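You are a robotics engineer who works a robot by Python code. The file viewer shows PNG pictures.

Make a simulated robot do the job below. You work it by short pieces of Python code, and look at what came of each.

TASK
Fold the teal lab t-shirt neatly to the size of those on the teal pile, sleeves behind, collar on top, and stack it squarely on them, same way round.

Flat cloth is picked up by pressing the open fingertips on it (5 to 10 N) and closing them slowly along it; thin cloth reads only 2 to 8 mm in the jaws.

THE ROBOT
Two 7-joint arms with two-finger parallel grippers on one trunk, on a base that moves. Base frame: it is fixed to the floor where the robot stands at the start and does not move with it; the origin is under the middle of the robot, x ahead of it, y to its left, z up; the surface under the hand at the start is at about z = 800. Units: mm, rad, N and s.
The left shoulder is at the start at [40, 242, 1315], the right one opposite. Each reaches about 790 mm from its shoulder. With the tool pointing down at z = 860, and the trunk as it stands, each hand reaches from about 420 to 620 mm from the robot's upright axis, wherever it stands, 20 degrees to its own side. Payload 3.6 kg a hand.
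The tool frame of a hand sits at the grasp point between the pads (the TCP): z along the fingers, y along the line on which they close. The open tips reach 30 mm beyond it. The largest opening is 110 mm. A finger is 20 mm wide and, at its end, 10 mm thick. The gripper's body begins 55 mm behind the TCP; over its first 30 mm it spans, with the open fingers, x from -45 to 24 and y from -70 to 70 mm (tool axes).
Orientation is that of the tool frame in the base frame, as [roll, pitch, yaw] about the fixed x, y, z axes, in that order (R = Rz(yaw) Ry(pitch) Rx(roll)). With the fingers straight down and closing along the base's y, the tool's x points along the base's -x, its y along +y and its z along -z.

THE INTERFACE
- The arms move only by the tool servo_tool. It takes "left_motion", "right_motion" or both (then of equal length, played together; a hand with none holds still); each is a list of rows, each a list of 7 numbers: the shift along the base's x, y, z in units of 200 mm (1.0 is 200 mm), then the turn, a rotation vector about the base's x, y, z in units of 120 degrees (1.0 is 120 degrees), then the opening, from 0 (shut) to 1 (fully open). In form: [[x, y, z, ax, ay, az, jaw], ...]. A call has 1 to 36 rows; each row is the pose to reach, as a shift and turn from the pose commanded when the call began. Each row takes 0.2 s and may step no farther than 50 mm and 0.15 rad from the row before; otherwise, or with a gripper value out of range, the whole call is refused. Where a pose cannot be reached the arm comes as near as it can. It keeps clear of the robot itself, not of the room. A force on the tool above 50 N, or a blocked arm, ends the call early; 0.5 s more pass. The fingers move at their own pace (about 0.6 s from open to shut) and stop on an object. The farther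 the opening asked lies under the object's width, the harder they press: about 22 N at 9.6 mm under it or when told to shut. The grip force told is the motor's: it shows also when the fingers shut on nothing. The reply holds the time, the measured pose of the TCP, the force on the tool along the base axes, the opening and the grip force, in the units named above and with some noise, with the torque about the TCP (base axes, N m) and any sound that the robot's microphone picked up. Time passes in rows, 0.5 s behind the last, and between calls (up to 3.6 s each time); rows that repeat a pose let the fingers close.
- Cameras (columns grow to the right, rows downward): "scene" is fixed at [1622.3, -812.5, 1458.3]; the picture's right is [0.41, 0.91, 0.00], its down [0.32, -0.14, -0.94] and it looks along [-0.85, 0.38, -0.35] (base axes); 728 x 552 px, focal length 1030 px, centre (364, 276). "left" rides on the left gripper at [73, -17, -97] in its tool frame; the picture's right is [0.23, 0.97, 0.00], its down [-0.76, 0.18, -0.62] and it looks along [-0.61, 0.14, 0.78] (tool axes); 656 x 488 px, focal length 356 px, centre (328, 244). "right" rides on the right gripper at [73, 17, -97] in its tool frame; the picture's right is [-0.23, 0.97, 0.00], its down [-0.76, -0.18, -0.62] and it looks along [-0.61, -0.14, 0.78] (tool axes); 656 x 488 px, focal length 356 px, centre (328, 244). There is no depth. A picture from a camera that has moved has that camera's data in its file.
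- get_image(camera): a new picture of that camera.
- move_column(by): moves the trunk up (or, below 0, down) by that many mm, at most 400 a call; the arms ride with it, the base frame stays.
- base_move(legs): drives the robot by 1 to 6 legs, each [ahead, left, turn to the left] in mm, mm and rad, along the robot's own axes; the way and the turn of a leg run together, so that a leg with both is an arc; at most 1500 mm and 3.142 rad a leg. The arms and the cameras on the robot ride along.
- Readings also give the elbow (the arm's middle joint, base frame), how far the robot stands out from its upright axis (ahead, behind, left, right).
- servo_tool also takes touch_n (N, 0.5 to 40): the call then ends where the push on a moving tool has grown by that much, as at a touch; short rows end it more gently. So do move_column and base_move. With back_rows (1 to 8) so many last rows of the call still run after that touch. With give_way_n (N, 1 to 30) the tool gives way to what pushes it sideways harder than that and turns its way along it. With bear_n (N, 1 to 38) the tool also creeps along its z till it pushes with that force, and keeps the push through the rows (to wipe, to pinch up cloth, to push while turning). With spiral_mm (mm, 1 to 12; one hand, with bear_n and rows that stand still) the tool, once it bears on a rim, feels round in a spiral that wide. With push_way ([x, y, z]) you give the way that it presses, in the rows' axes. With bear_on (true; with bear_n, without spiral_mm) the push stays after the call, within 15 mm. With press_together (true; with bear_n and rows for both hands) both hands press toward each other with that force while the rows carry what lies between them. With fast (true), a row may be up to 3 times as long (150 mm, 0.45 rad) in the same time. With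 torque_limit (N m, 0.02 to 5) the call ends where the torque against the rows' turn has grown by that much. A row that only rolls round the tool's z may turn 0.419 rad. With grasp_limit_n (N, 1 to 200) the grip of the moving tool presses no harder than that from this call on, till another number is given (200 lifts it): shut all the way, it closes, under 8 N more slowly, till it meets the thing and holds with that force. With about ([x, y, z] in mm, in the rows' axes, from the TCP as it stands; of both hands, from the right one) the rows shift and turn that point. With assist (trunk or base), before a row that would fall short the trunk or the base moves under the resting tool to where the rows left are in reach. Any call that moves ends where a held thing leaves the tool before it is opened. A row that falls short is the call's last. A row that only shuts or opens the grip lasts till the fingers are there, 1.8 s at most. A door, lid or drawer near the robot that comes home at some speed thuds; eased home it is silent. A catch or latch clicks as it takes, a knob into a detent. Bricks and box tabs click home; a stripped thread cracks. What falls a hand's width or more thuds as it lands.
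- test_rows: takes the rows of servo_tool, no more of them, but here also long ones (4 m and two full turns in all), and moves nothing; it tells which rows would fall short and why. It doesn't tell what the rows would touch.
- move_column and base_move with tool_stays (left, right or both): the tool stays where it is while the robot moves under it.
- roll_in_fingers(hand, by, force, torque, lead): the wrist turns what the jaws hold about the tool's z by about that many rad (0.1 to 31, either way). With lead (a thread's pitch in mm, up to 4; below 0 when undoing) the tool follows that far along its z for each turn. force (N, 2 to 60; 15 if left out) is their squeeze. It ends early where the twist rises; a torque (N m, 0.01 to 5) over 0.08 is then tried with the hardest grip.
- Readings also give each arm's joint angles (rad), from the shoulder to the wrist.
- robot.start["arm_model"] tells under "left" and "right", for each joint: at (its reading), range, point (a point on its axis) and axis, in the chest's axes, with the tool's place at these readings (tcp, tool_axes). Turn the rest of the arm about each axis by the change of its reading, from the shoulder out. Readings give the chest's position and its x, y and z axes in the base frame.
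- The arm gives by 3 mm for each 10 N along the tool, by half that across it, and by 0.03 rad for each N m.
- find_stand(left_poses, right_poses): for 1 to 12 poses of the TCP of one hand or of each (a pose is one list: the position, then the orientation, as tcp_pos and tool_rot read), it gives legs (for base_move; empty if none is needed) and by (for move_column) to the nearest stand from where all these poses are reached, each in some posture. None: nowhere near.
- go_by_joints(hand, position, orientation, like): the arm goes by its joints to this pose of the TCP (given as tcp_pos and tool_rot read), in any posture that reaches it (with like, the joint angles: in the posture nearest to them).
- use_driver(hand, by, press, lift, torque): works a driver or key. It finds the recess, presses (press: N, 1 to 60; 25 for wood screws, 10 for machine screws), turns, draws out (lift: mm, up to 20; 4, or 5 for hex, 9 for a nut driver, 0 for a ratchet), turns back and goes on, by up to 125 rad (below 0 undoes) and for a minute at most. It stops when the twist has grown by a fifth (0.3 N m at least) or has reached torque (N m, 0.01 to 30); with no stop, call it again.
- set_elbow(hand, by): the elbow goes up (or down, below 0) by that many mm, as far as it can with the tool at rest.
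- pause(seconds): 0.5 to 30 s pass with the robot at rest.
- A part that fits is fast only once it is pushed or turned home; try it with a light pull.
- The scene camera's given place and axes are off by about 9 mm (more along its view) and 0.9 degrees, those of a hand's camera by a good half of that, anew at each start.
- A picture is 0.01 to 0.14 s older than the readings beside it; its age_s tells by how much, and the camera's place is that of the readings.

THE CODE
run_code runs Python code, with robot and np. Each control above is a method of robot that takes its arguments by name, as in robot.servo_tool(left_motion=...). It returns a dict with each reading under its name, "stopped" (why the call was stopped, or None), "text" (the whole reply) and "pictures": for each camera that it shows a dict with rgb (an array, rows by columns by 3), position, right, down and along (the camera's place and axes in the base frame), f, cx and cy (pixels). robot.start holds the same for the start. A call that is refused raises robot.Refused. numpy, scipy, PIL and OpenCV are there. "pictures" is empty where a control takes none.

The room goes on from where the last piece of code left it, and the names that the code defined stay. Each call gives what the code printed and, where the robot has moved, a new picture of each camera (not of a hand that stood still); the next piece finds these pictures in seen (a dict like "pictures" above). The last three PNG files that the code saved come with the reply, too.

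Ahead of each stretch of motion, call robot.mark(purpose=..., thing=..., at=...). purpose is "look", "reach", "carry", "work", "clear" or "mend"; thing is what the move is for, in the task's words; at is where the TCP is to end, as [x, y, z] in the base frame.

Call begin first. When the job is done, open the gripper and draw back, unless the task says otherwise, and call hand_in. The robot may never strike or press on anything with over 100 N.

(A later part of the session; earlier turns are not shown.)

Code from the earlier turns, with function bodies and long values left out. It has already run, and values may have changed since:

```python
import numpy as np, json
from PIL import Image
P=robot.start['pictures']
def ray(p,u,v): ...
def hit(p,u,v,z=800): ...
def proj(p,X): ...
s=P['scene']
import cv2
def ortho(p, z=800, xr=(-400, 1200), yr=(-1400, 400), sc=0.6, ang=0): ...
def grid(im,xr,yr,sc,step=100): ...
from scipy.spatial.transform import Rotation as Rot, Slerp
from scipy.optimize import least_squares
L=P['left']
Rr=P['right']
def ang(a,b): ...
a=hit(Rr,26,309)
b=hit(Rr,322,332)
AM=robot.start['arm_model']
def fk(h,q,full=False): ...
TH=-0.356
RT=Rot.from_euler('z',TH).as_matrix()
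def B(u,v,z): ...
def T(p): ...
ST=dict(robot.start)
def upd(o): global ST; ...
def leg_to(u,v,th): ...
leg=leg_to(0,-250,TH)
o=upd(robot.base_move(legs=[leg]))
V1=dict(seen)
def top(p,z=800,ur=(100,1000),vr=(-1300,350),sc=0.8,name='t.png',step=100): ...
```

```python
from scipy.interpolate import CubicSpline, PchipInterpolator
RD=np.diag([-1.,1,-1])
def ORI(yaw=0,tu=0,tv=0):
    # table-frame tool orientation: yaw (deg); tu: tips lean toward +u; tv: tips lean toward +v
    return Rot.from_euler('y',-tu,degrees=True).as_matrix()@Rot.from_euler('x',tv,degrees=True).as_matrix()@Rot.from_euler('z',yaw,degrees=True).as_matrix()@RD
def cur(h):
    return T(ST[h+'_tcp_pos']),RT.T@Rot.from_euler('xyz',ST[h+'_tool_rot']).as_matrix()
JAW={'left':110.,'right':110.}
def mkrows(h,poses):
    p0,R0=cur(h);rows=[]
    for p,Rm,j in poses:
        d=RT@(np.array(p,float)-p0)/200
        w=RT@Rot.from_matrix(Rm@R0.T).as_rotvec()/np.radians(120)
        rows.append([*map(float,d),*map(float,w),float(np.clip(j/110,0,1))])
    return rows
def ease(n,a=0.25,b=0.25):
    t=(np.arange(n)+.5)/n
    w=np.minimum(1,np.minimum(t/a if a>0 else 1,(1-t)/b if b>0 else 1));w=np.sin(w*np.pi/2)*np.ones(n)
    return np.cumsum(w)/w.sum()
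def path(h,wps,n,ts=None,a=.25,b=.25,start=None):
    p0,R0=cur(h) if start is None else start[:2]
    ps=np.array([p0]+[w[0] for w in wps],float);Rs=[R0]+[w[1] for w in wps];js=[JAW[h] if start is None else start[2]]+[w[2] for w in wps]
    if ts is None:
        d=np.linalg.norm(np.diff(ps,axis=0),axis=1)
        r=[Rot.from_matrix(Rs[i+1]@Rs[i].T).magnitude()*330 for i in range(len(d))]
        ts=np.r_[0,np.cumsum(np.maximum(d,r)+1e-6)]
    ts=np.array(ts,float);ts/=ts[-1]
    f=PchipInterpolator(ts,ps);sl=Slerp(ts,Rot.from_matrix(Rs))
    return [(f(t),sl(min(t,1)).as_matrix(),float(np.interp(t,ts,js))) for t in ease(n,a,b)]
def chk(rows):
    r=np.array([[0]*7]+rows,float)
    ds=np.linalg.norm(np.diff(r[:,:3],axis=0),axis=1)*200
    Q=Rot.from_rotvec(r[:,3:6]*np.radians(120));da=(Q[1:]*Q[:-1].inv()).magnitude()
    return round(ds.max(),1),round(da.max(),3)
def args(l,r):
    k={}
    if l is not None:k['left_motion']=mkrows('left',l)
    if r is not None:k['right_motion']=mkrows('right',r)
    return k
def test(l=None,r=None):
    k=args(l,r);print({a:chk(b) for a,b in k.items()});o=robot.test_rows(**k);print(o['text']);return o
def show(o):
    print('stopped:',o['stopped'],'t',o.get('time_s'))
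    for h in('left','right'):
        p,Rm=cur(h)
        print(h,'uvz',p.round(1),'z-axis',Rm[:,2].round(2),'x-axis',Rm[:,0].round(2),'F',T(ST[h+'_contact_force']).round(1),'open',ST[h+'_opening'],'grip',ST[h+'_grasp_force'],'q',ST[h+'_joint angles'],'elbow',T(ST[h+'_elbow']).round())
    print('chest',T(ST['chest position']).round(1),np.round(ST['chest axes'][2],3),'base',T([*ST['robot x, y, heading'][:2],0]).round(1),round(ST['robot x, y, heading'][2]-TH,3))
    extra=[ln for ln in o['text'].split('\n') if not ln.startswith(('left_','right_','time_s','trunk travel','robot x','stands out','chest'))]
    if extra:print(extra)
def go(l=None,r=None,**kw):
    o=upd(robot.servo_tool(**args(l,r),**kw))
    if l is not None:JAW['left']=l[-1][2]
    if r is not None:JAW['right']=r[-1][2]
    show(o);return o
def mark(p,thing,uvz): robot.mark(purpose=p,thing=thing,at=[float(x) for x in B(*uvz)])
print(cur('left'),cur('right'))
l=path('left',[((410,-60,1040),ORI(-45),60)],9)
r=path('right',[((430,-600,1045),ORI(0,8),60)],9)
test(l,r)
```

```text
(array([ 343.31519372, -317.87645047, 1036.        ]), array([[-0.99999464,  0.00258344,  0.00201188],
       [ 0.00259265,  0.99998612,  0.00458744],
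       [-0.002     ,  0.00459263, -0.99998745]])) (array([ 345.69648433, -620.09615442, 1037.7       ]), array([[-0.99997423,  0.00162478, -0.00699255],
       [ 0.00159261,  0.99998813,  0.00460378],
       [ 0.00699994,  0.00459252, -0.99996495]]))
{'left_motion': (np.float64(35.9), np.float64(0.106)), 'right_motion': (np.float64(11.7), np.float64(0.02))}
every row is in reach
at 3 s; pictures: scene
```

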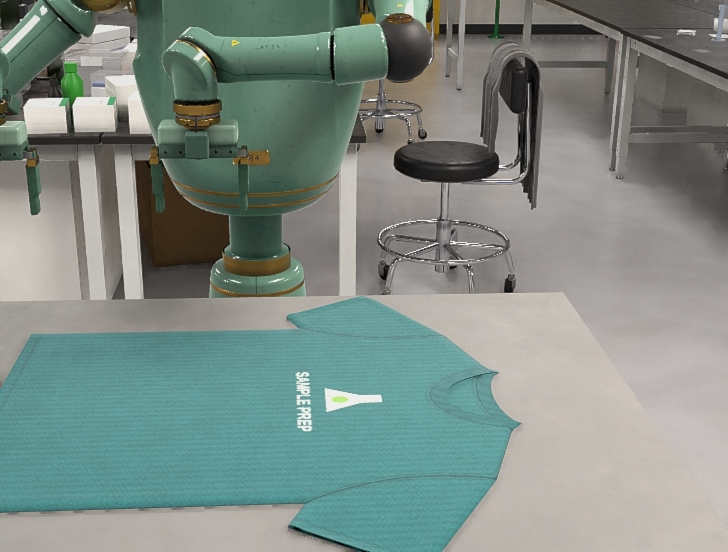

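```python
mark('reach','teal lab t-shirt',(430,-600,1045))
o=go(l,r)
```

```text
stopped: None t 5.2
left uvz [ 410.1  -59.1 1039.7] z-axis [-0.  0. -1.] x-axis [-0.71  0.71  0.  ] F [-0.2 -0.1  0.2] open 59.0 grip 0.1 q [1.272, 0.794, -1.408, 1.967, 1.934, -1.93, 0.995] elbow [ 268.  192. 1235.]
right uvz [ 430.6 -599.5 1045. ] z-axis [ 0.14 -0.   -0.99] x-axis [-0.99 -0.   -0.14] F [-0.1 -0.1  0.2] open 59.0 grip 0.1 q [0.449, 0.632, -0.134, 1.944, 2.686, 2.745, 2.311] elbow [ 163. -674. 1091.]
chest [  21.3 -251.5 1315. ] [ 0.054 -0.02   0.998] base [   4.8 -252.5    0. ] -0.001
["left joints allow a turn about the tool's z of: [4.363, -2.094]", "right joints allow a turn about the tool's z of: [0.698, -5.411]"]
at 5 s; pictures: scene, right, left
```

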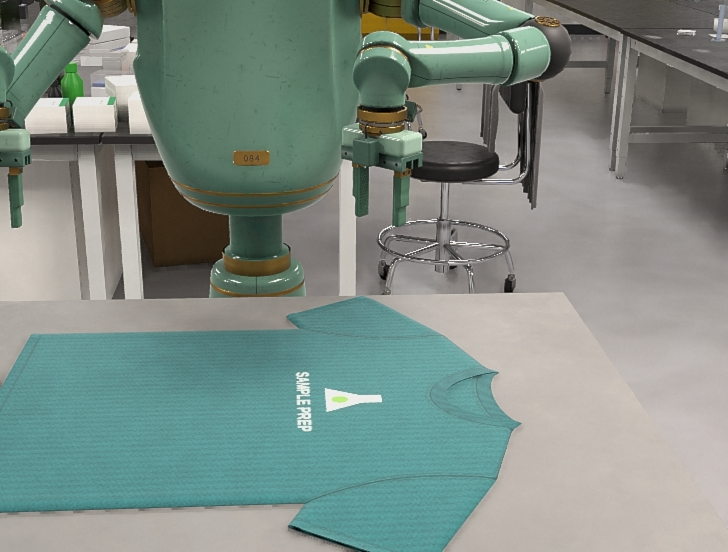

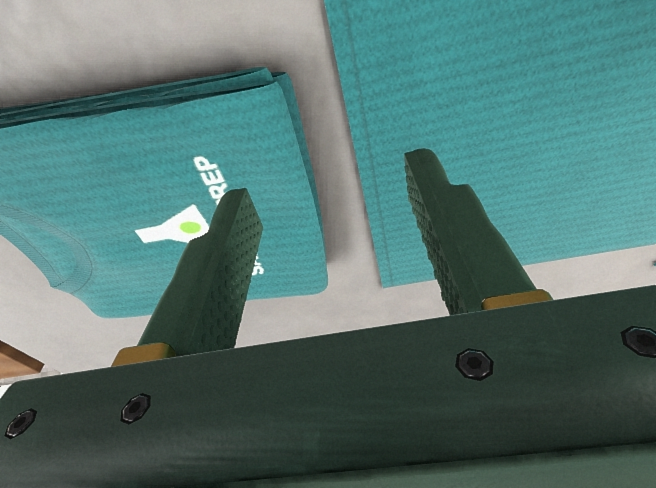

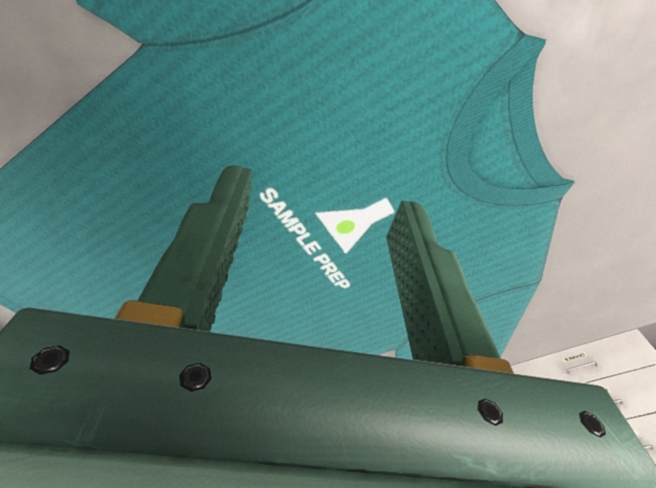

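```python
V2=dict(seen)
views={'s':P['scene'],'r0':P['right'],'l0':P['left'],'r1':V1['right'],'l1':V1['left'],'r2':V2['right'],'l2':V2['left']}
def dots(p):
    a=p['rgb'].astype(float);m=((a[...,1]-a[...,2]>55)&(a[...,1]>170)&(a[...,1]>a[...,0]+8)).astype('u1')
    n,lab,st,c=cv2.connectedComponentsWithStats(m)
    return [(tuple(np.round(c[i]+.5,1)),st[i,4]) for i in range(1,n) if st[i,4]>30]
for k,p in views.items():print(k,dots(p))
obs={
'neckN':{'s':(497.5,372.5),'l0':(296,215),'l1':(626,268),'l2':(546,39)},
'neckF':{'s':(521.5,423.5),'l0':(237,294),'l2':(574,181)},
'pitN':{'s':(300,329),'l1':(493,78),'l2':(142,44)},
'slvN':{'s':(287,316),'l1':(496,11),'l2':(77,3)},
'hemN':{'s':(32,334),'r1':(351,7)},
'hemF':{'r0':(26,309),'r2':(381,288)},
'shN':{'s':(445,336),'l0':(315,77)},
'shF':{'s':(497,478),'l2':(541,281)},
'fl1':{'s':(324.5,388),'r0':(398,156),'l0':(35,122),'l1':(429,264),'l2':(315,212)},
'fl2':{'s':(326.5,412),'r0':(382,215),'l0':(26,179),'l1':(407,302),'l2':(347,254)},
'p_fl1':{'r1':(250,296),'r2':(197,204)},
'p_ft1':{'r1':(193,316),'r2':(135,230)},
'p_ft2':{'r1':(199,327),'r2':(143,243)},
'p_c':{'r1':(334,206),'r2':(278,82)},
'p_c0':{'r1':(339,192),'r2':(286,72)},
}
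def tiles(obs,views,name,r=14,z=6):
    ts=[]
    for f,d in obs.items():
        for k,(u,v) in d.items():
            M=np.array([[z,0,-(u-.5-r)*z],[0,z,-(v-.5-r)*z]],float)
            t=cv2.warpAffine(np.ascontiguousarray(views[k]['rgb']),M,(2*r*z,2*r*z),flags=cv2.INTER_CUBIC)
            cv2.drawMarker(t,(r*z,r*z),(255,0,0),cv2.MARKER_CROSS,14,1);cv2.putText(t,f+' '+k,(2,12),0,.45,(255,255,0),1);ts.append(t)
    while len(ts)%8:ts.append(np.zeros_like(ts[0]))
    Image.fromarray(np.vstack([np.hstack(ts[i:i+8]) for i in range(0,len(ts),8)])).save(name)
tiles(obs,views,'a.png')
```

```text
s [((np.float64(339.8), np.float64(399.4)), np.int32(80))]
r0 [((np.float64(407.1), np.float64(190.0)), np.int32(263))]
l0 [((np.float64(52.2), np.float64(161.5)), np.int32(315))]
r1 [((np.float64(242.6), np.float64(314.2)), np.int32(146))]
l1 [((np.float64(430.7), np.float64(286.5)), np.int32(138))]
r2 [((np.float64(190.4), np.float64(227.5)), np.int32(207))]
l2 [((np.float64(345.6), np.float64(227.1)), np.int32(210))]
at 5 s; pictures: a.png
```

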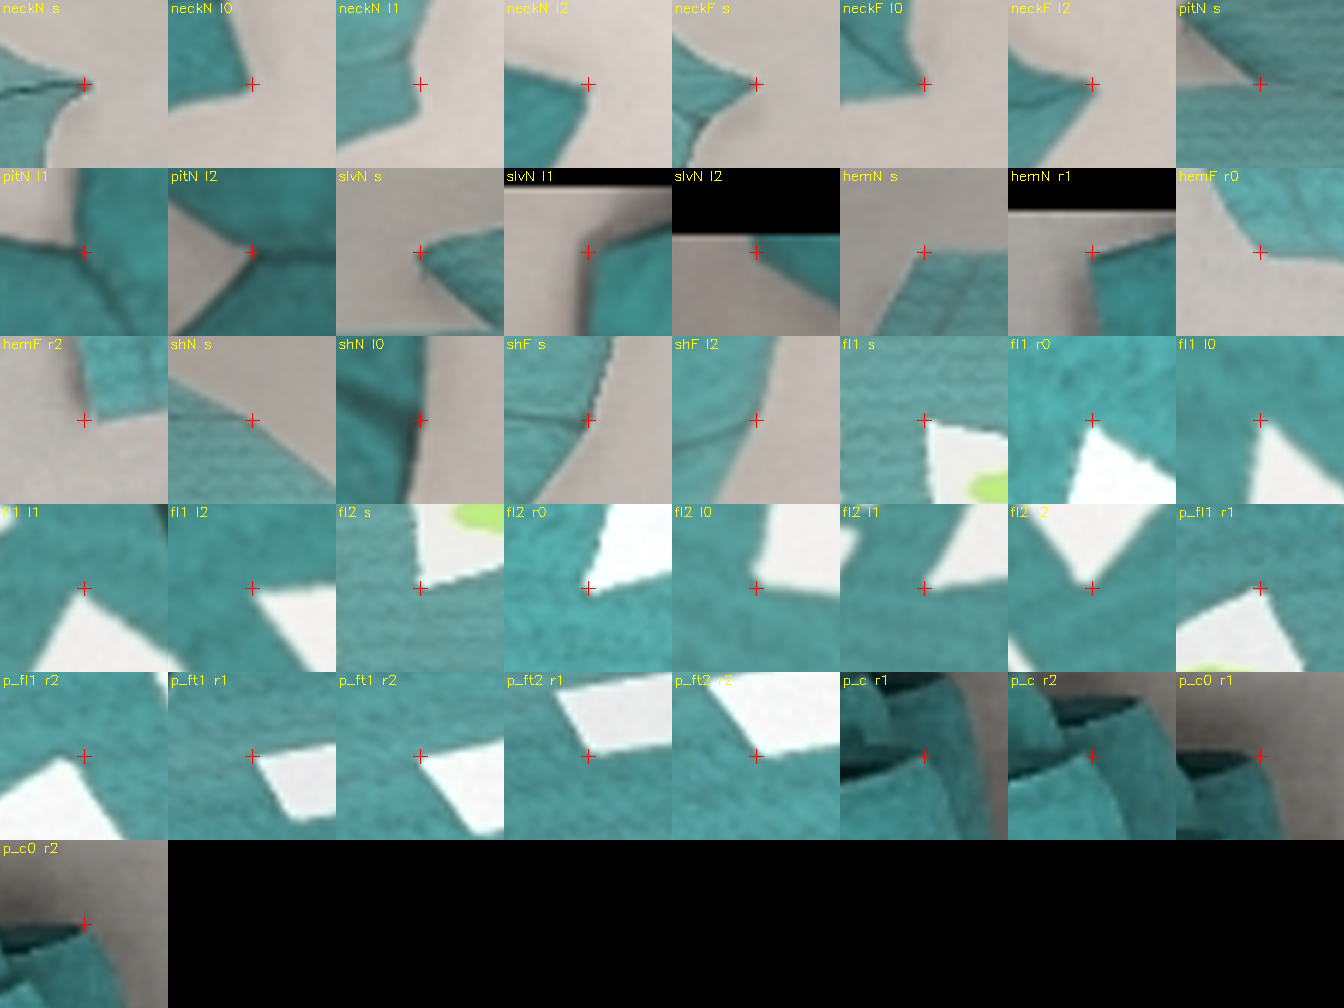

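```python
def adj(f,k,du,dv): u,v=obs[f][k];obs[f][k]=(u+du,v+dv)
adj('neckN','s',1,0);adj('neckN','l0',-.5,1.3);adj('neckN','l1',0,5);adj('neckN','l2',0,1);adj('neckF','l0',0,1.3);adj('neckF','l2',1,0)
adj('pitN','s',-1,0);adj('pitN','l1',-1,0);adj('pitN','l2',0,.5);adj('slvN','l1',1,0);adj('hemN','s',-1,0);adj('hemN','r1',0,1);adj('hemF','r2',2,.3)
adj('shN','s',-1.5,-.3);adj('shN','l0',-.5,1.5);adj('shF','s',0,1);adj('shF','l2',0,.5);adj('fl1','r0',-.7,.5);adj('fl1','l1',-1,.3);adj('fl1','l2',0,.5);adj('fl2','r0',-.5,1.3);adj('fl2','l0',-1,0);adj('fl2','l2',-1,0)
adj('p_fl1','r2',-3,0);adj('p_ft1','r1',.5,.2);adj('p_ft1','r2',0,.7);adj('p_c','r2',-.7,-.3)
obs['dot']={'s':(339.8,399.4),'r0':(407.1,190),'l0':(52.2,161.5),'l1':(430.7,286.5),'l2':(345.6,227.1)}
obs['p_dot']={'r1':(242.6,314.2),'r2':(190.4,227.5)}
def corr(p,c):
    # c: 3 shift, 3 rot in the camera's own axes
    A=np.array([p['right'],p['down'],p['along']],float).T
    U,_,Vt=np.linalg.svd(A);A=U@Vt
    A2=A@Rot.from_rotvec(c[3:]).as_matrix()
    q=dict(p);q['position']=np.array(p['position'])+A@c[:3];q['right'],q['down'],q['along']=A2.T
    return q
def tip(st,h,sg):
    Rm=Rot.from_euler('xyz',st[h+'_tool_rot']).as_matrix()
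    return np.array(st[h+'_tcp_pos'])+Rm@np.array([0,sg*(st[h+'_opening']/2+5),30])
S0=robot.start;S2=dict(ST)
tipobs=[(tip(S0,'right',-1),(224,239)),(tip(S0,'right',1),(308,228.5)),(tip(S0,'left',-1),(418,212)),(tip(S0,'left',1),(490,203.5)),(tip(S2,'left',-1),(361,216)),(tip(S2,'left',1),(399.5,225.5)),(tip(S2,'right',1),(16.5,227))]
print([(proj(s,a).round(),b) for a,b in tipobs])
names=list(obs)
def init(f):
    k=[k for k in obs[f] if k!='s'][0];return hit(views[k],*obs[f][k],845 if f.startswith('p_') else 800)
x0=np.r_[np.zeros(18),800,np.zeros(3*6),np.concatenate([init(f) for f in names])]
vk=['r0','l0','r1','l1','r2','l2']
def cams(x):
    C={}
    for k,p in views.items():
        c=x[{'s':0,'r':6,'l':12}[k[0]]:][:6];q=corr(p,c)
        if k!='s': q['position']=q['position']+x[19+3*vk.index(k):][:3]
        C[k]=q
    return C
def res(x):
    C=cams(x);X=x[37:].reshape(-1,3);r=[]
    for f,Xi in zip(names,X):
        for k,uv in obs[f].items(): r+=list((proj(C[k],Xi)-uv)/0.8)
        if not f.startswith('p_'): r.append((Xi[2]-x[18])/1.5)
    for a,b in tipobs: r+=list((proj(C['s'],a)-b)/2.5)
    r+=list(x[0:3]/8)+list(x[3:6]/.012)+list(x[6:9]/3.5)+list(x[9:12]/.007)+list(x[12:15]/3.5)+list(x[15:18]/.007)+[(x[18]-803)/10]+list(x[19:37]/1.5)
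    return np.array(r)
sol=least_squares(res,x0,x_scale='jac');x=sol.x
print('cost',sol.cost,len(sol.fun));print(x[:18].reshape(3,6).round(4),'z0',x[18]);print(x[19:37].reshape(-1,3).round(1))
for f,Xi in zip(names,x[37:].reshape(-1,3)):print(f,T(Xi).round(1))
CC={'scene':x[0:6],'right':x[6:12],'left':x[12:18]};Z0=x[18]
def cam(c,src=None): return corr((src or seen)[c],CC[c])
C=cams(x)
top(C['s'],Z0,(100,1000),(-700,350),1.2,'a.png',50)
zp=T(x[37:].reshape(-1,3)[names.index('p_dot')])[2]
top(C['r2'],zp,(350,850),(-1150,-500),2,'b.png',50);top(C['r1'],zp,(350,850),(-1150,-500),2,'c.png',50)
```

```text
[(array([239., 241.]), (224, 239)), (array([321., 230.]), (308, 228.5)), (array([435., 215.]), (418, 212)), (array([506., 205.]), (490, 203.5)), (array([378., 218.]), (361, 216)), (array([416., 227.]), (399.5, 225.5)), (array([ 31., 231.]), (16.5, 227))]
cost 15.496752438265418 158
[[ 1.1740e+00  4.4612e+00 -7.8977e+00  1.6000e-03  1.5300e-02 -7.1000e-03]
 [-4.4370e-01  2.1475e+00  6.1338e+00  0.0000e+00  9.0000e-04  9.0000e-04]
 [ 1.3741e+00 -2.9169e+00 -8.6550e-01  3.3000e-03  4.3000e-03 -7.0000e-04]] z0 802.5870192976035
[[ 0.8  0.4 -0.4]
 [-1.1 -0.8 -0.4]
 [ 0.4 -0.4 -0.2]
 [-0.9  1.3 -0.1]
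 [-0.5 -0.3 -0.2]
 [ 0.8 -1.6  0.2]]
neckN [483.3 110.6 802. ]
neckF [636.3 110.3 802. ]
pitN [ 310.9 -175.2  802.1]
slvN [ 265.4 -195.6  802.8]
hemN [ 309.3 -592.   801.5]
hemF [ 804.5 -591.9  803.3]
shN [350.4  50.9 802.2]
shF [770.5  50.  802.6]
fl1 [ 524.5 -143.4  803.2]
fl2 [ 595.  -143.9  803.5]
p_fl1 [ 543.2 -755.4  854.3]
p_ft1 [ 563.4 -835.3  850.7]
p_ft2 [ 578.3 -834.   855.5]
p_c [ 451.4 -638.2  851.3]
p_c0 [ 458.2 -634.6  816.7]
dot [ 559.6 -124.2  803.2]
p_dot [ 575.3 -778.   849.3]
at 5 s; pictures: a.png, b.png, c.png
```

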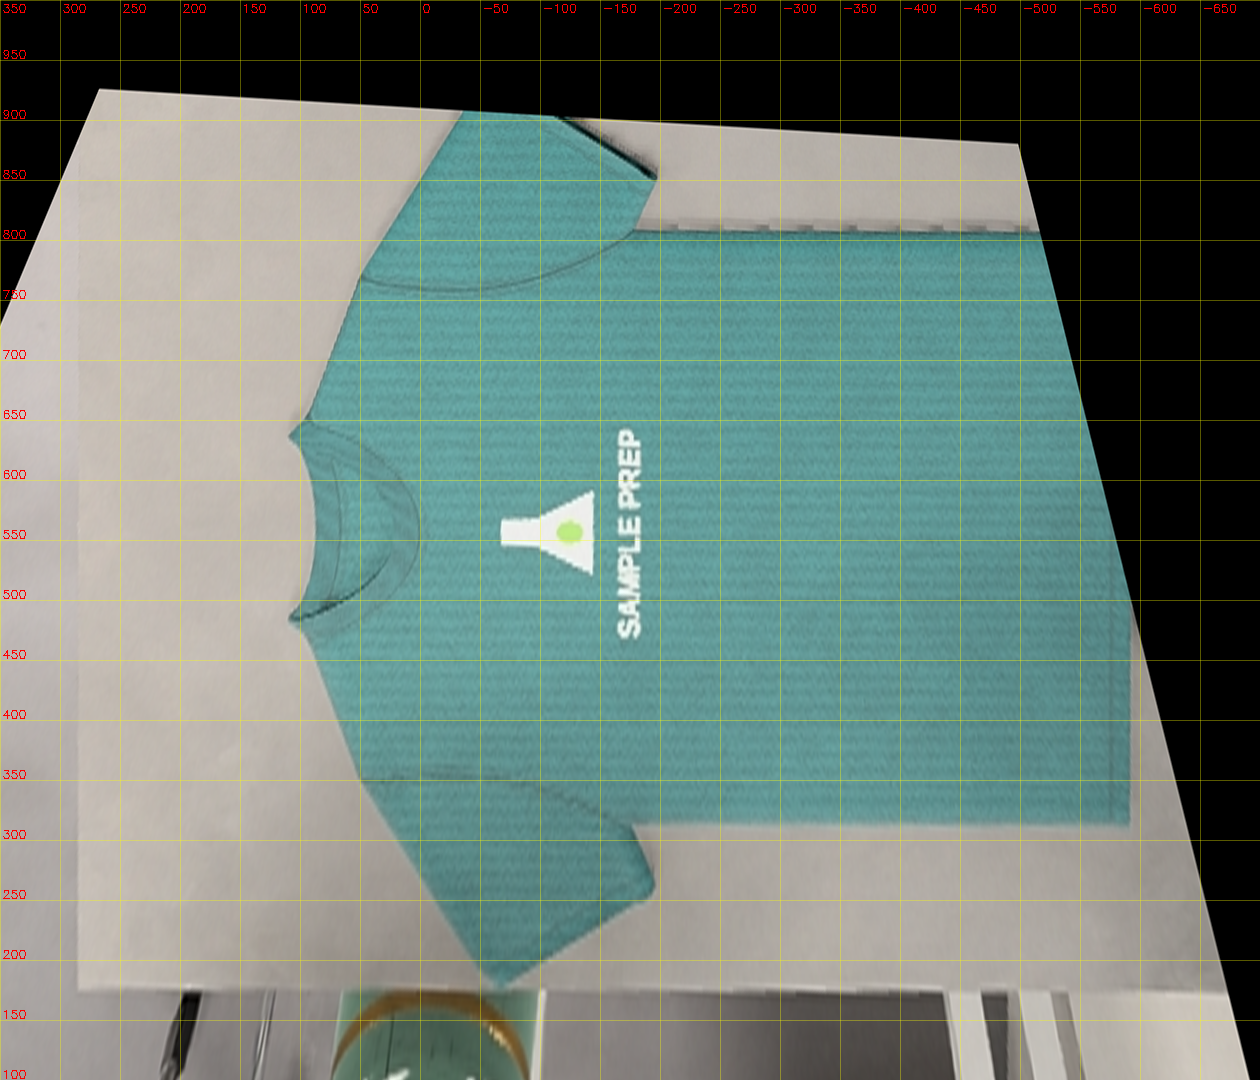

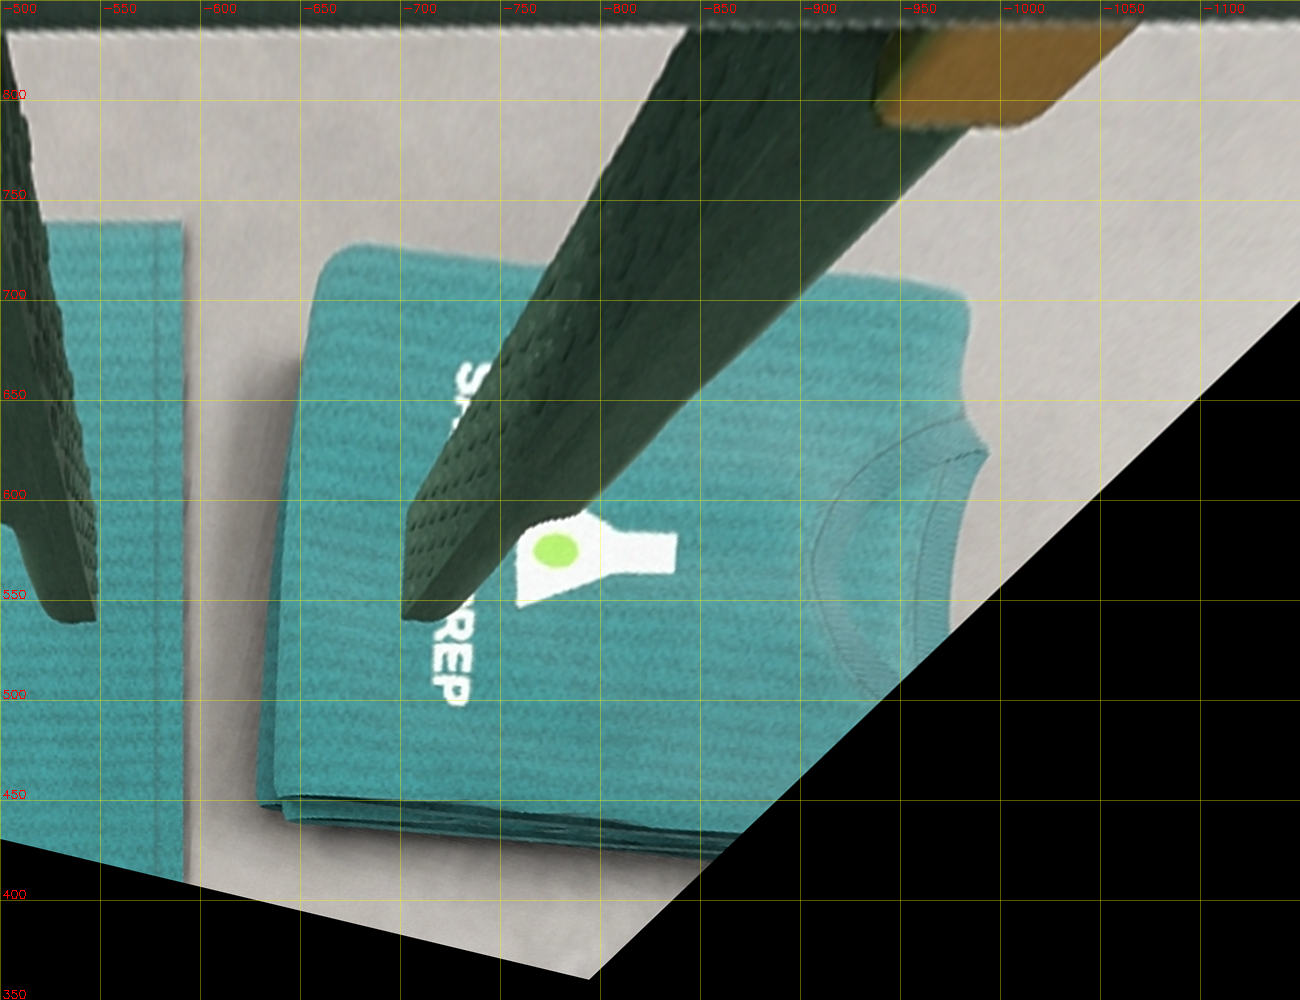

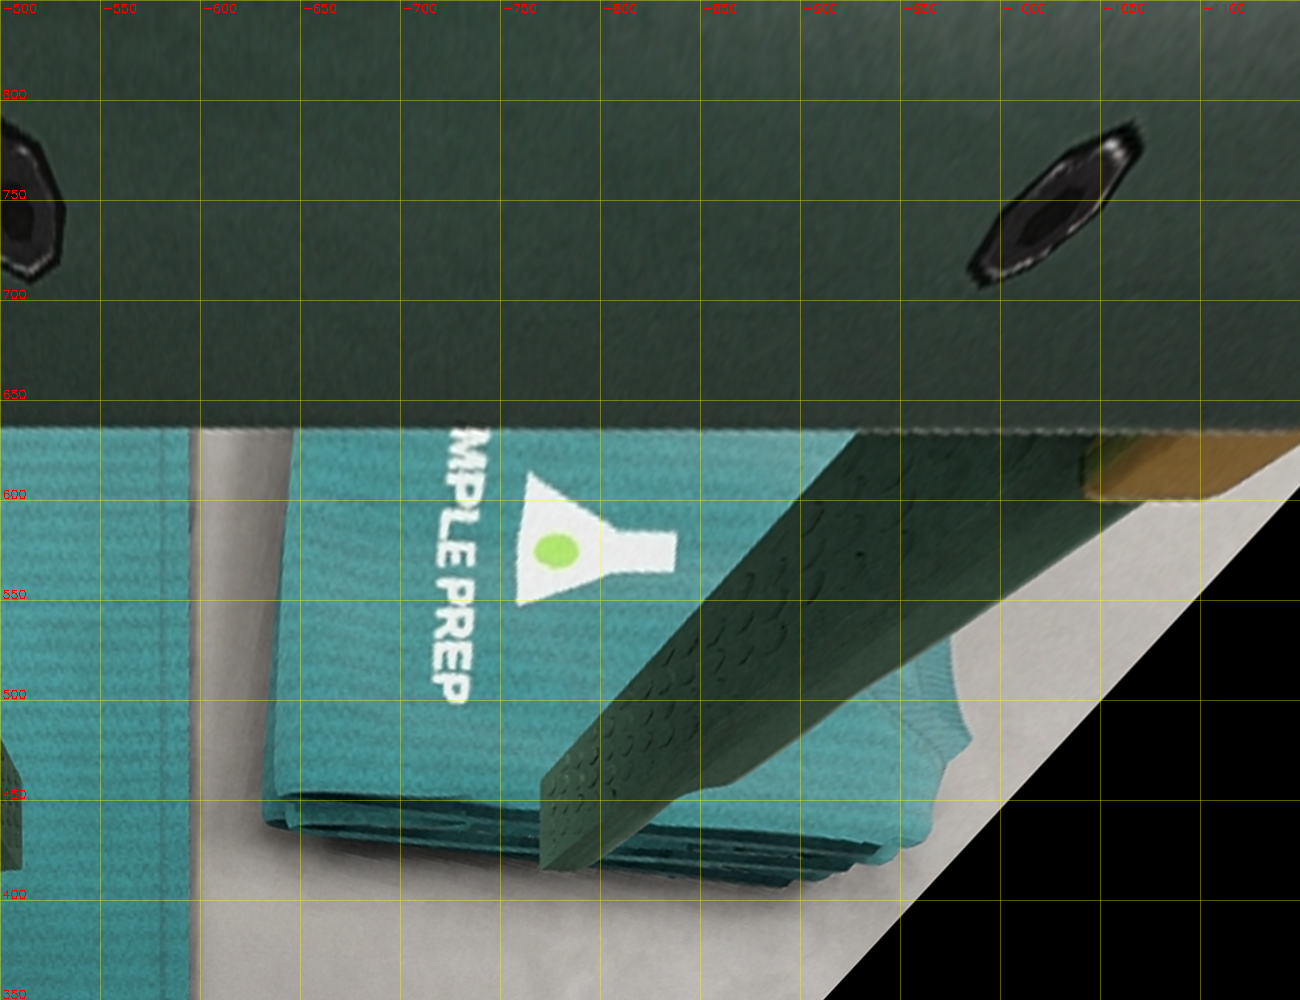

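```python
l=path('left',[((418,45,920),ORI(-85),50),((418,52,848),ORI(-90),50)],14,ts=[0,.75,1])
r=path('right',[((419,-577,920),ORI(78,1),50),((418,-575,848),ORI(90),50)],14,ts=[0,.78,1],a=.15,b=.2)
o=test(l,r)
if 'every row' in o['text']:
    mark('reach','teal lab t-shirt',(418,52,848));o=go(l,r)
```

```text
{'left_motion': (np.float64(23.8), np.float64(0.081)), 'right_motion': (np.float64(26.6), np.float64(0.143))}
every row is in reach
stopped: None t 8.5
left uvz [417.2  51.3 848.3] z-axis [ 0.   -0.01 -1.  ] x-axis [-0.    1.   -0.01] F [-0.3 -0.1  0.2] open 50.2 grip 0.0 q [0.803, 0.855, -1.288, 1.546, 1.452, -1.424, -0.45] elbow [ 200.  207. 1155.]
right uvz [ 417.4 -574.8  848.2] z-axis [-0. -0. -1.] x-axis [ 0. -1.  0.] F [ 0.1 -0.4  0.1] open 50.2 grip 0.1 q [0.262, 0.148, 0.087, 1.522, 2.512, 2.166, 0.716] elbow [ 131. -542. 1019.]
chest [  21.1 -251.2 1315.5] [ 0.054 -0.02   0.998] base [   4.8 -252.5    0. ] -0.001
["left joints allow a turn about the tool's z of: [2.443, -3.491]", "right joints allow a turn about the tool's z of: [1.571, -4.014]"]
at 8 s; pictures: scene, right, left
```

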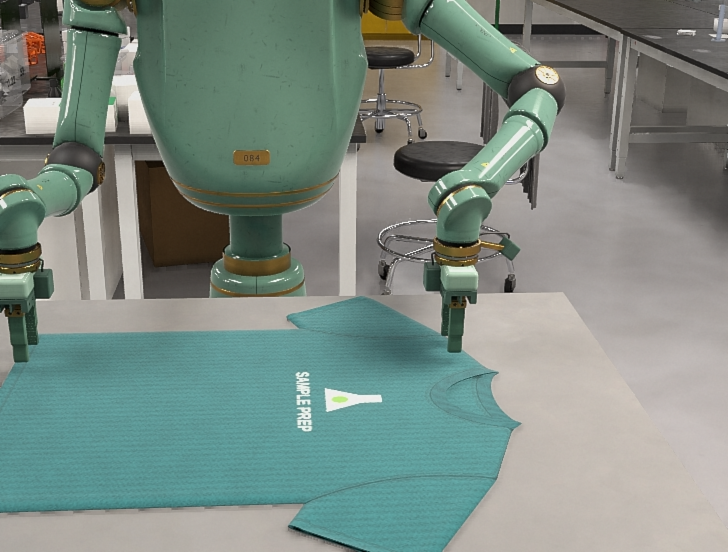

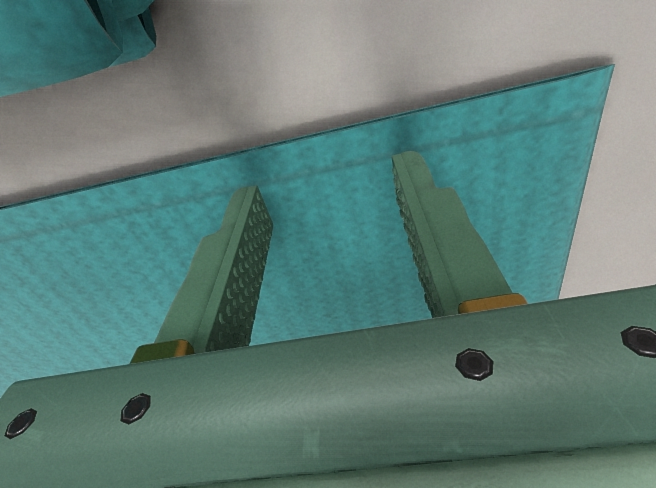

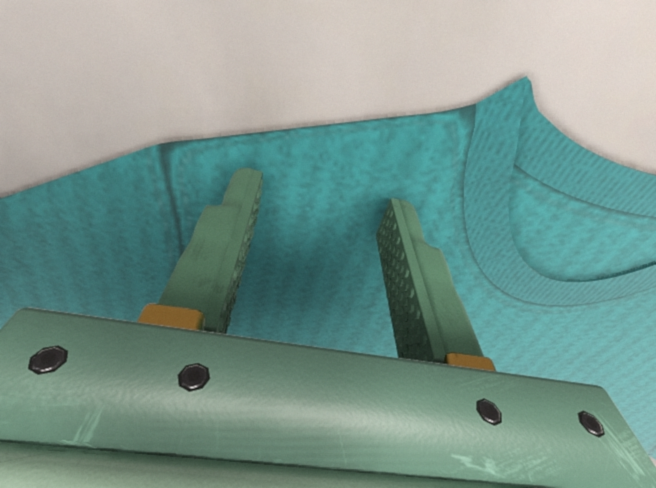

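```python
V3=dict(seen)
def H(c,u,v,z=None,src=None): return T(hit(cam(c,src),u,v,Z0 if z is None else z)).round(1)
print(H('right',614,65),H('right',0,209),H('right',558,300),H('left',527,76),H('left',161,143))
for h in('left','right'):
    print(h,[ (T(tip(ST,h,sg)).round(1),proj(cam(h),tip(ST,h,sg)).round()) for sg in(-1,1)])
```

```text
[ 308.  -590.1  802.6] [ 569.6 -588.5  802.6] [ 307.3 -463.9  802.6] [481.1 112.2 802.6] [348.   54.3 802.6]
left [(array([387.1,  51.1, 818.3]), array([249., 188.])), (array([447.3,  51.1, 818.3]), array([391., 216.]))]
right [(array([ 447.4, -574.8,  818.1]), array([255., 199.])), (array([ 387.2, -574.9,  818.3]), array([404., 168.]))]
at 8 s; pictures: none, as the robot has not moved
```

```python
mark('reach','teal lab t-shirt',(418,52,832))
zs=[843,839,837,837,837,837,837]
l=[((418,52,z),ORI(-90),50) for z in zs];r=[((417,-574,z),ORI(90),50) for z in zs]
o=go(l,r,bear_n=7)
```

```text
stopped: None t 10.0
left uvz [418.8  52.4 830. ] z-axis [-0.  0. -1.] x-axis [-0.  1.  0.] F [-1.7  0.6  7.8] open 49.9 grip 0.0 q [0.785, 0.817, -1.292, 1.475, 1.424, -1.389, -0.487] elbow [ 204.  198. 1145.]
right uvz [ 416.9 -573.8  831.6] z-axis [ 0.01  0.   -1.  ] x-axis [ 0. -1. -0.] F [ 0.3 -0.2  7. ] open 50.2 grip 0.1 q [0.258, 0.113, 0.124, 1.475, 2.527, 2.073, 0.731] elbow [ 130. -532. 1017.]
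chest [  20.3 -251.3 1315.6] [ 0.053 -0.02   0.998] base [   4.8 -252.5    0. ] -0.001
["left joints allow a turn about the tool's z of: [2.443, -3.491]", "right joints allow a turn about the tool's z of: [1.396, -4.014]"]
at 10 s; pictures: scene, right, left
```

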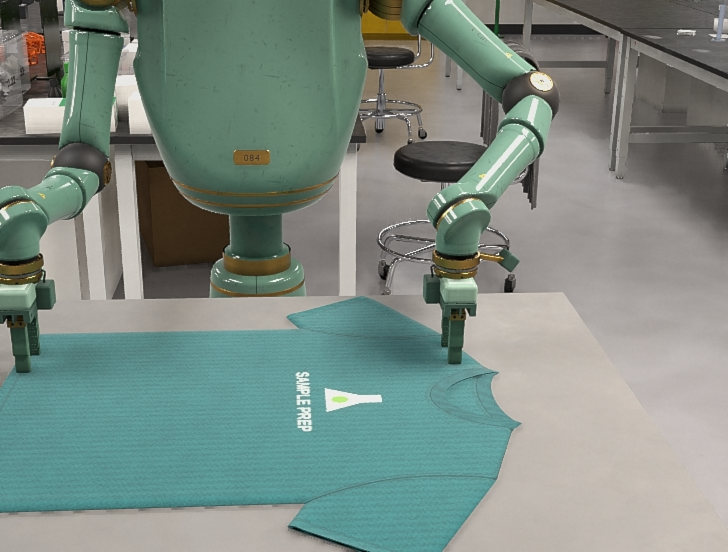

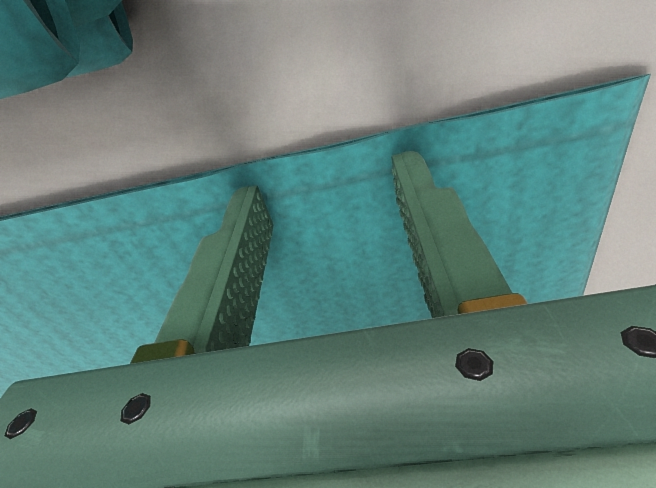

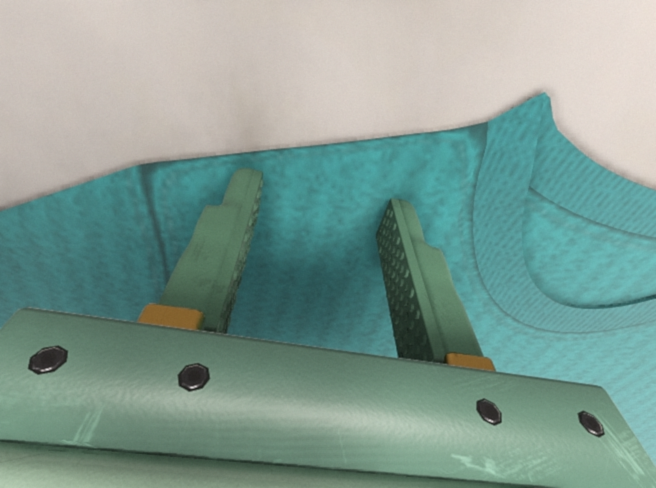

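```python
def pinch(j0,bear=7,hands=('left','right'),step=6):
    js=list(np.arange(j0-step,11,-step))+[0,0]
    k={h+'_motion':[[0,0,0,0,0,0,float(j/110)] for j in js] for h in hands}
    o=upd(robot.servo_tool(**k,bear_n=bear))
    for h in hands:JAW[h]=0
    show(o);return o
mark('work','teal lab t-shirt',(418,52,830))
o=pinch(50)
```

```text
stopped: None t 17.8
left uvz [418.9  52.1 830. ] z-axis [ 0.  0. -1.] x-axis [0.01 1.   0.  ] F [0.1 0.5 8.6] open 7.0 grip 2.6 q [0.785, 0.815, -1.292, 1.477, 1.419, -1.391, -0.485] elbow [ 204.  198. 1145.]
right uvz [ 416.9 -573.4  831.5] z-axis [ 0.01 -0.   -1.  ] x-axis [ 0. -1.  0.] F [ 0.8 -0.1  6.9] open 6.5 grip 3.4 q [0.258, 0.106, 0.127, 1.475, 2.519, 2.072, 0.728] elbow [ 130. -530. 1017.]
chest [  20.1 -251.1 1315.7] [ 0.053 -0.02   0.998] base [   4.8 -252.5    0. ] -0.001
["left joints allow a turn about the tool's z of: [2.443, -3.491]", "right joints allow a turn about the tool's z of: [1.396, -4.014]"]
at 18 s; pictures: scene, right, left
```

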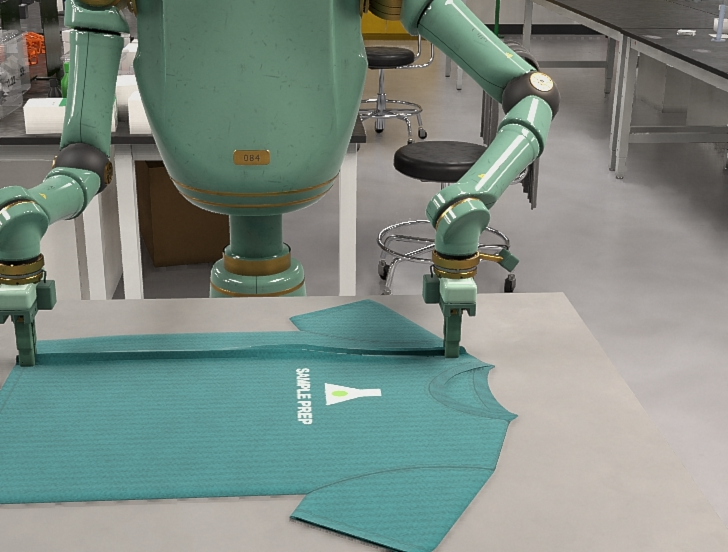

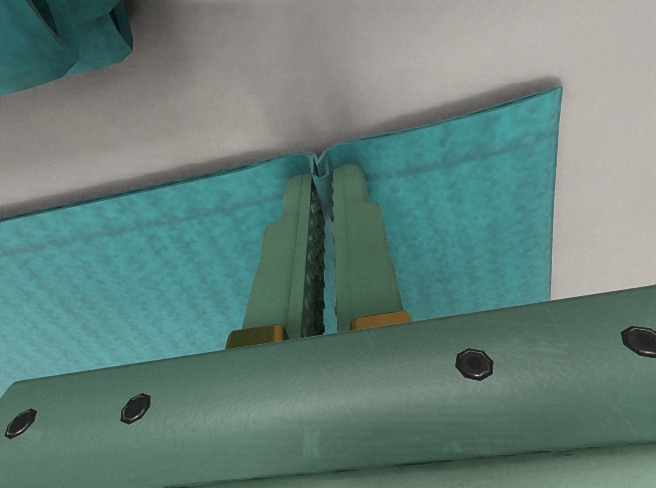

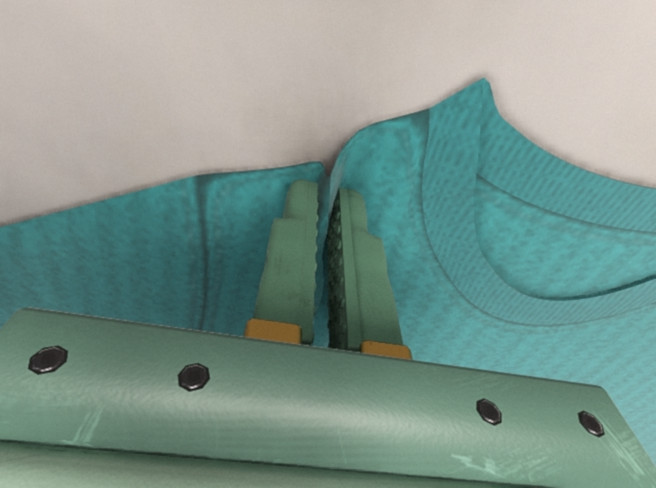

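```python
def crop(c,box,z,name,src=None):
    a=(src or seen)[c]['rgb'][box[1]:box[3],box[0]:box[2]]
    Image.fromarray(a).resize((a.shape[1]*z,a.shape[0]*z),Image.LANCZOS).save(name)
crop('right',(240,110,420,260),6,'a.png');crop('left',(240,110,420,260),6,'b.png');crop('scene',(0,280,540,440),3,'c.png')
print(o['text'])
```

```text
time_s: 17.8
left_tcp_pos: [410.8, -97.2, 830.0]
left_tool_rot: [3.14, -0.003, 1.209]
left_contact_force: [0.3, 0.4, 8.6]
left_mean force: [0.48, 0.11, 6.94]
left_ft_torque: [-0.01, -0.01, 0.0]
left_opening: 7.0
left_grasp_force: 2.6
left_joint angles: [0.785, 0.815, -1.292, 1.477, 1.419, -1.391, -0.485]
left_elbow: [260.0, 115.0, 1145.0]
right_tcp_pos: [190.9, -682.7, 831.5]
right_tool_rot: [-3.134, -0.002, -1.925]
right_contact_force: [0.7, -0.4, 6.9]
right_mean force: [0.13, -0.13, 6.98]
right_ft_torque: [-0.01, 0.01, -0.01]
right_opening: 6.5
right_grasp_force: 3.4
right_joint angles: [0.258, 0.106, 0.127, 1.475, 2.519, 2.072, 0.728]
right_elbow: [-63.1, -541.9, 1016.9]
left joints allow a turn about the tool's z of: [2.443, -3.491]
right joints allow a turn about the tool's z of: [1.396, -4.014]
trunk travel left (down, up): [-429.0, 334.0]
robot x, y, heading: [-83.5, -238.3, -0.357]
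stands out: [480.0, 300.0, 520.0, 420.0]
chest position: [-68.7, -242.4, 1315.7]
chest axes: [[0.9349, -0.3504, -0.0563], [0.3509, 0.9364, -0.0002], [0.0528, -0.0196, 0.9984]]
at 18 s; pictures: a.png, b.png, c.png
```

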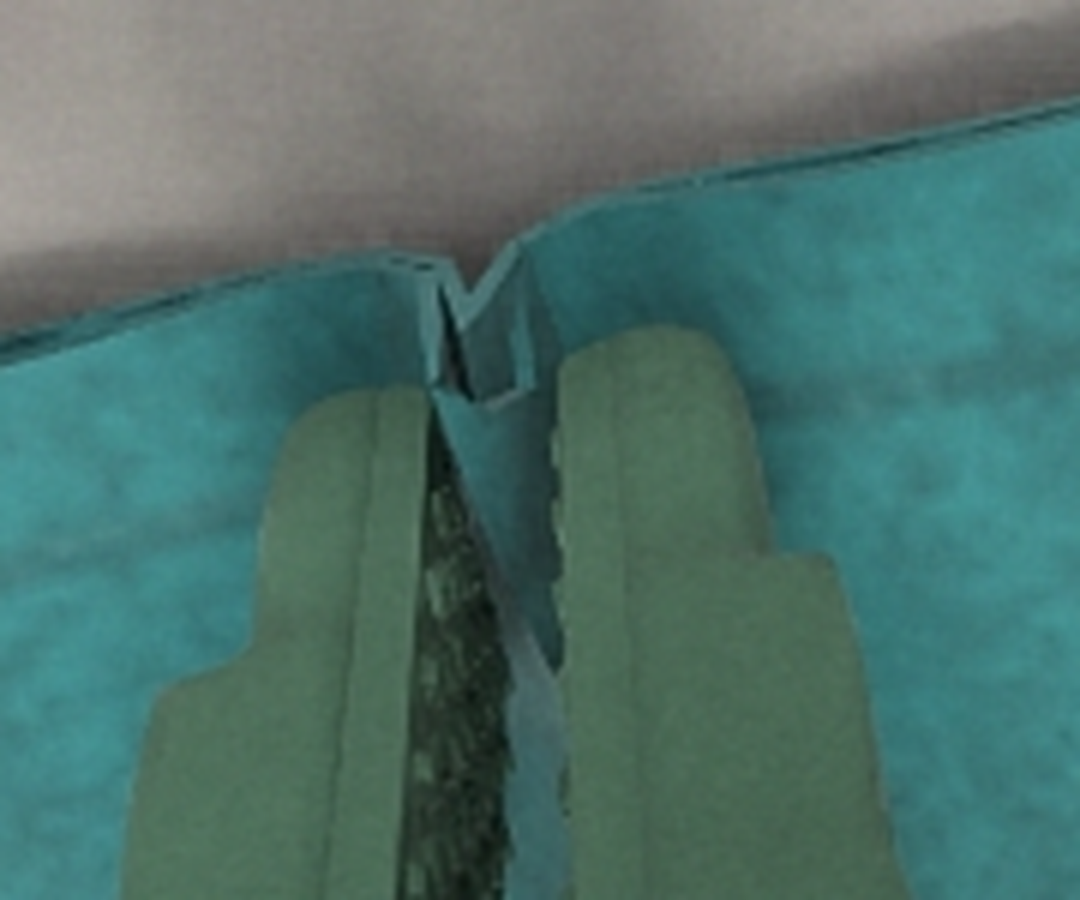

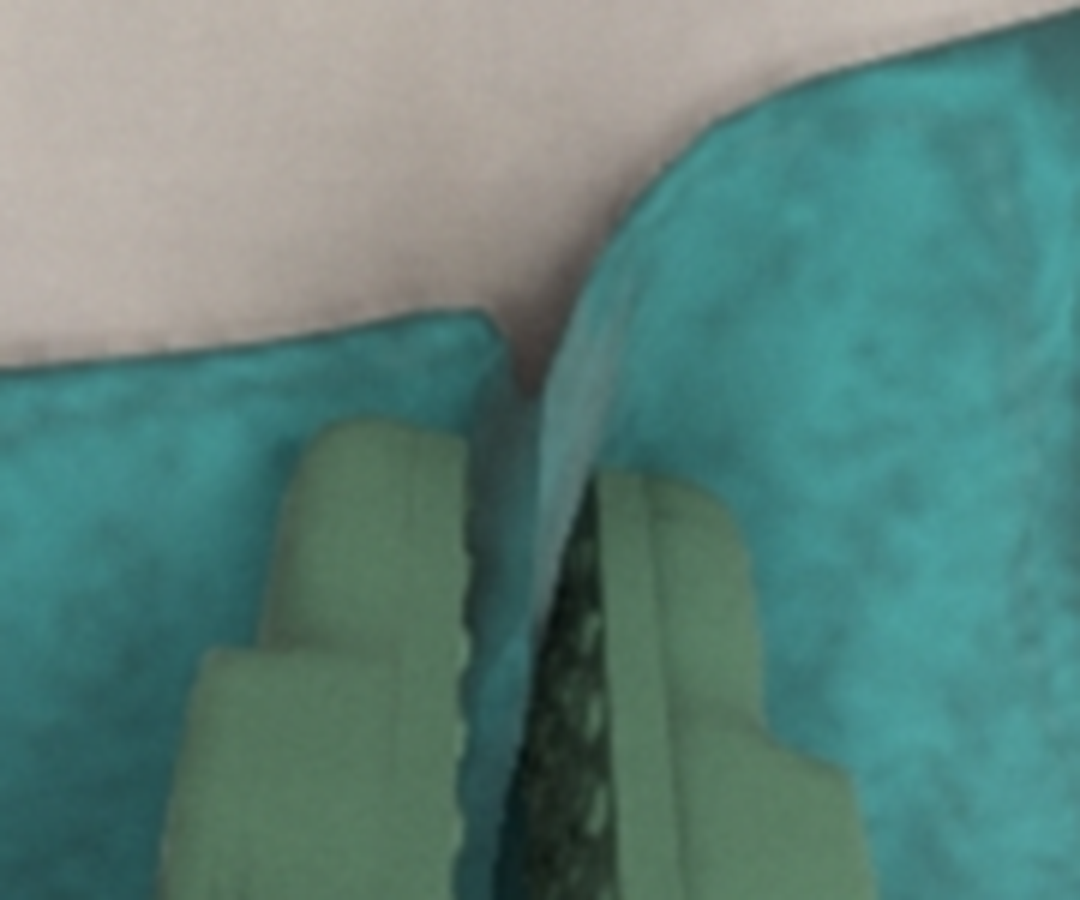

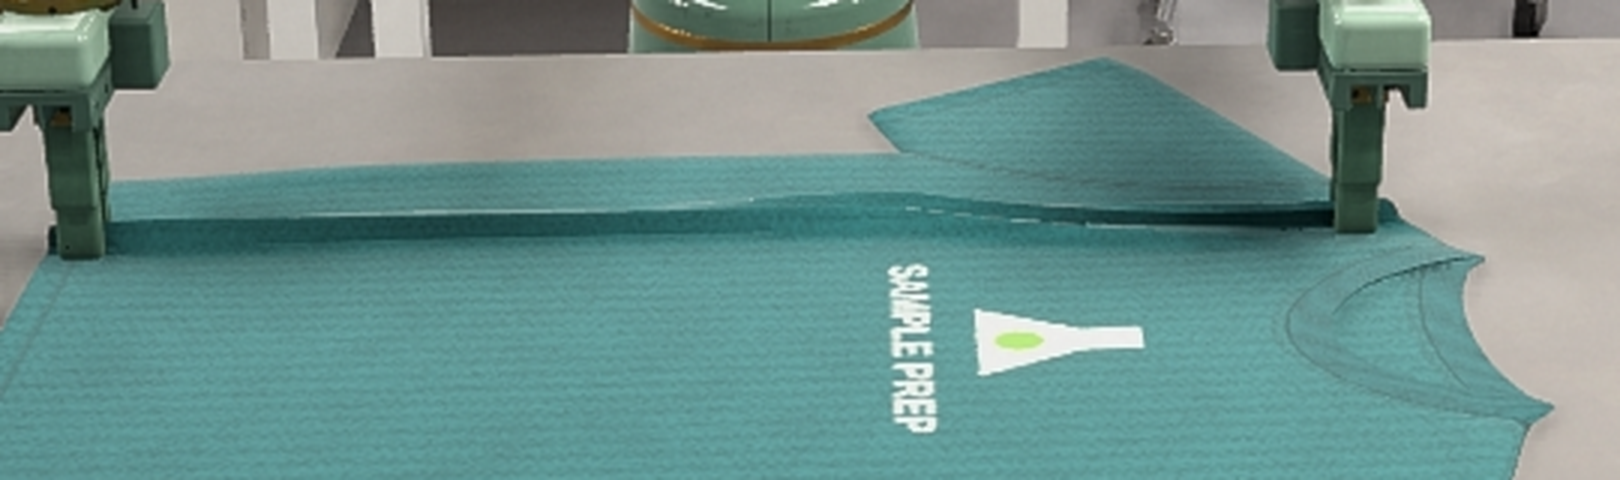

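```python
def chestT(ub,vb,hd,dz):
    Rz=Rot.from_euler('z',hd).as_matrix();Rc=Rz@Rot.from_euler('y',0.057).as_matrix()
    return np.array([ub,vb,1315+dz])+Rz@np.array([16,1,0]),Rc
def wdist(h,p,Rm,ub,vb,hd,dz):
    c,Rc=chestT(ub,vb,hd,dz);sh=c+Rc@np.array([19.5,242 if h=='left' else -242,0])
    return np.linalg.norm(np.array(p)-190*Rm[:,2]-sh)
PA=np.radians(-4.3);e1=np.array([np.cos(PA),np.sin(PA),0]);e2=np.array([-np.sin(PA),np.cos(PA),0])
pc=np.array([589.5,-649,0])
for mode in('Lfar','Rfar'):
  for ub,dz in((5,0),(5,-80),(60,0),(60,-70),(80,-70)):
    best=[]
    for hd in np.radians(np.arange(-50,51,5)):
      for vb in range(-1100,-400,20):
        for t0,t1 in((0,0),(30,0),(60,0),(60,20),(80,0),(80,25)):
          m=0
          for s_,tt in((1,t0),(0,t1)):
            Rm=ORI(0,0,-tt)
            tipc=pc-e2*(20+330*s_)+np.array([0,0,860+330*s_])
            for h,sg in(('left',1),('right',-1)):
              if mode=='Rfar':sg=-sg
              m=max(m,wdist(h,tipc+sg*100*e1-30*Rm[:,2],Rm,ub,vb,hd,dz))
          best.append((round(m),round(np.degrees(hd)),vb,t0,t1))
    best.sort();print(mode,ub,dz,best[:3],[b for b in best if b[3]==0][:1])
```

```text
Lfar 5 0 [(641, -30, -600, 80, 0), (643, -25, -640, 80, 0), (644, -25, -660, 60, 0)] [(690, -30, -740, 0, 0)]
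Lfar 5 -80 [(621, -25, -660, 80, 0), (622, -30, -620, 80, 0), (622, -20, -700, 80, 0)] [(683, -45, -680, 0, 0)]
Lfar 60 0 [(597, -30, -600, 80, 0), (597, -25, -660, 60, 0), (597, -25, -660, 80, 0)] [(648, -35, -720, 0, 0)]
Lfar 60 -70 [(575, -25, -660, 80, 0), (576, -20, -700, 80, 0), (578, -30, -620, 80, 0)] [(638, -40, -720, 0, 0)]
Lfar 80 -70 [(559, -25, -660, 80, 0), (559, -20, -700, 80, 0), (563, -30, -640, 80, 0)] [(623, -45, -700, 0, 0)]
Rfar 5 0 [(638, 25, -700, 60, 0), (638, 25, -700, 80, 0), (638, 30, -740, 60, 0)] [(674, 40, -900, 0, 0)]
Rfar 5 -80 [(613, 25, -700, 80, 0), (613, 30, -740, 80, 0), (618, 30, -760, 60, 0)] [(670, 45, -960, 0, 0)]
Rfar 60 0 [(589, 30, -740, 60, 0), (589, 30, -740, 80, 0), (592, 25, -700, 60, 0)] [(627, 45, -920, 0, 0)]
Rfar 60 -70 [(565, 30, -740, 80, 0), (568, 25, -700, 80, 0), (570, 30, -720, 80, 0)] [(624, 40, -920, 0, 0)]
Rfar 80 -70 [(548, 30, -740, 80, 0), (550, 25, -700, 80, 0), (552, 30, -720, 80, 0)] [(608, 45, -940, 0, 0)]
at 18 s; pictures: none, as the robot has not moved
```

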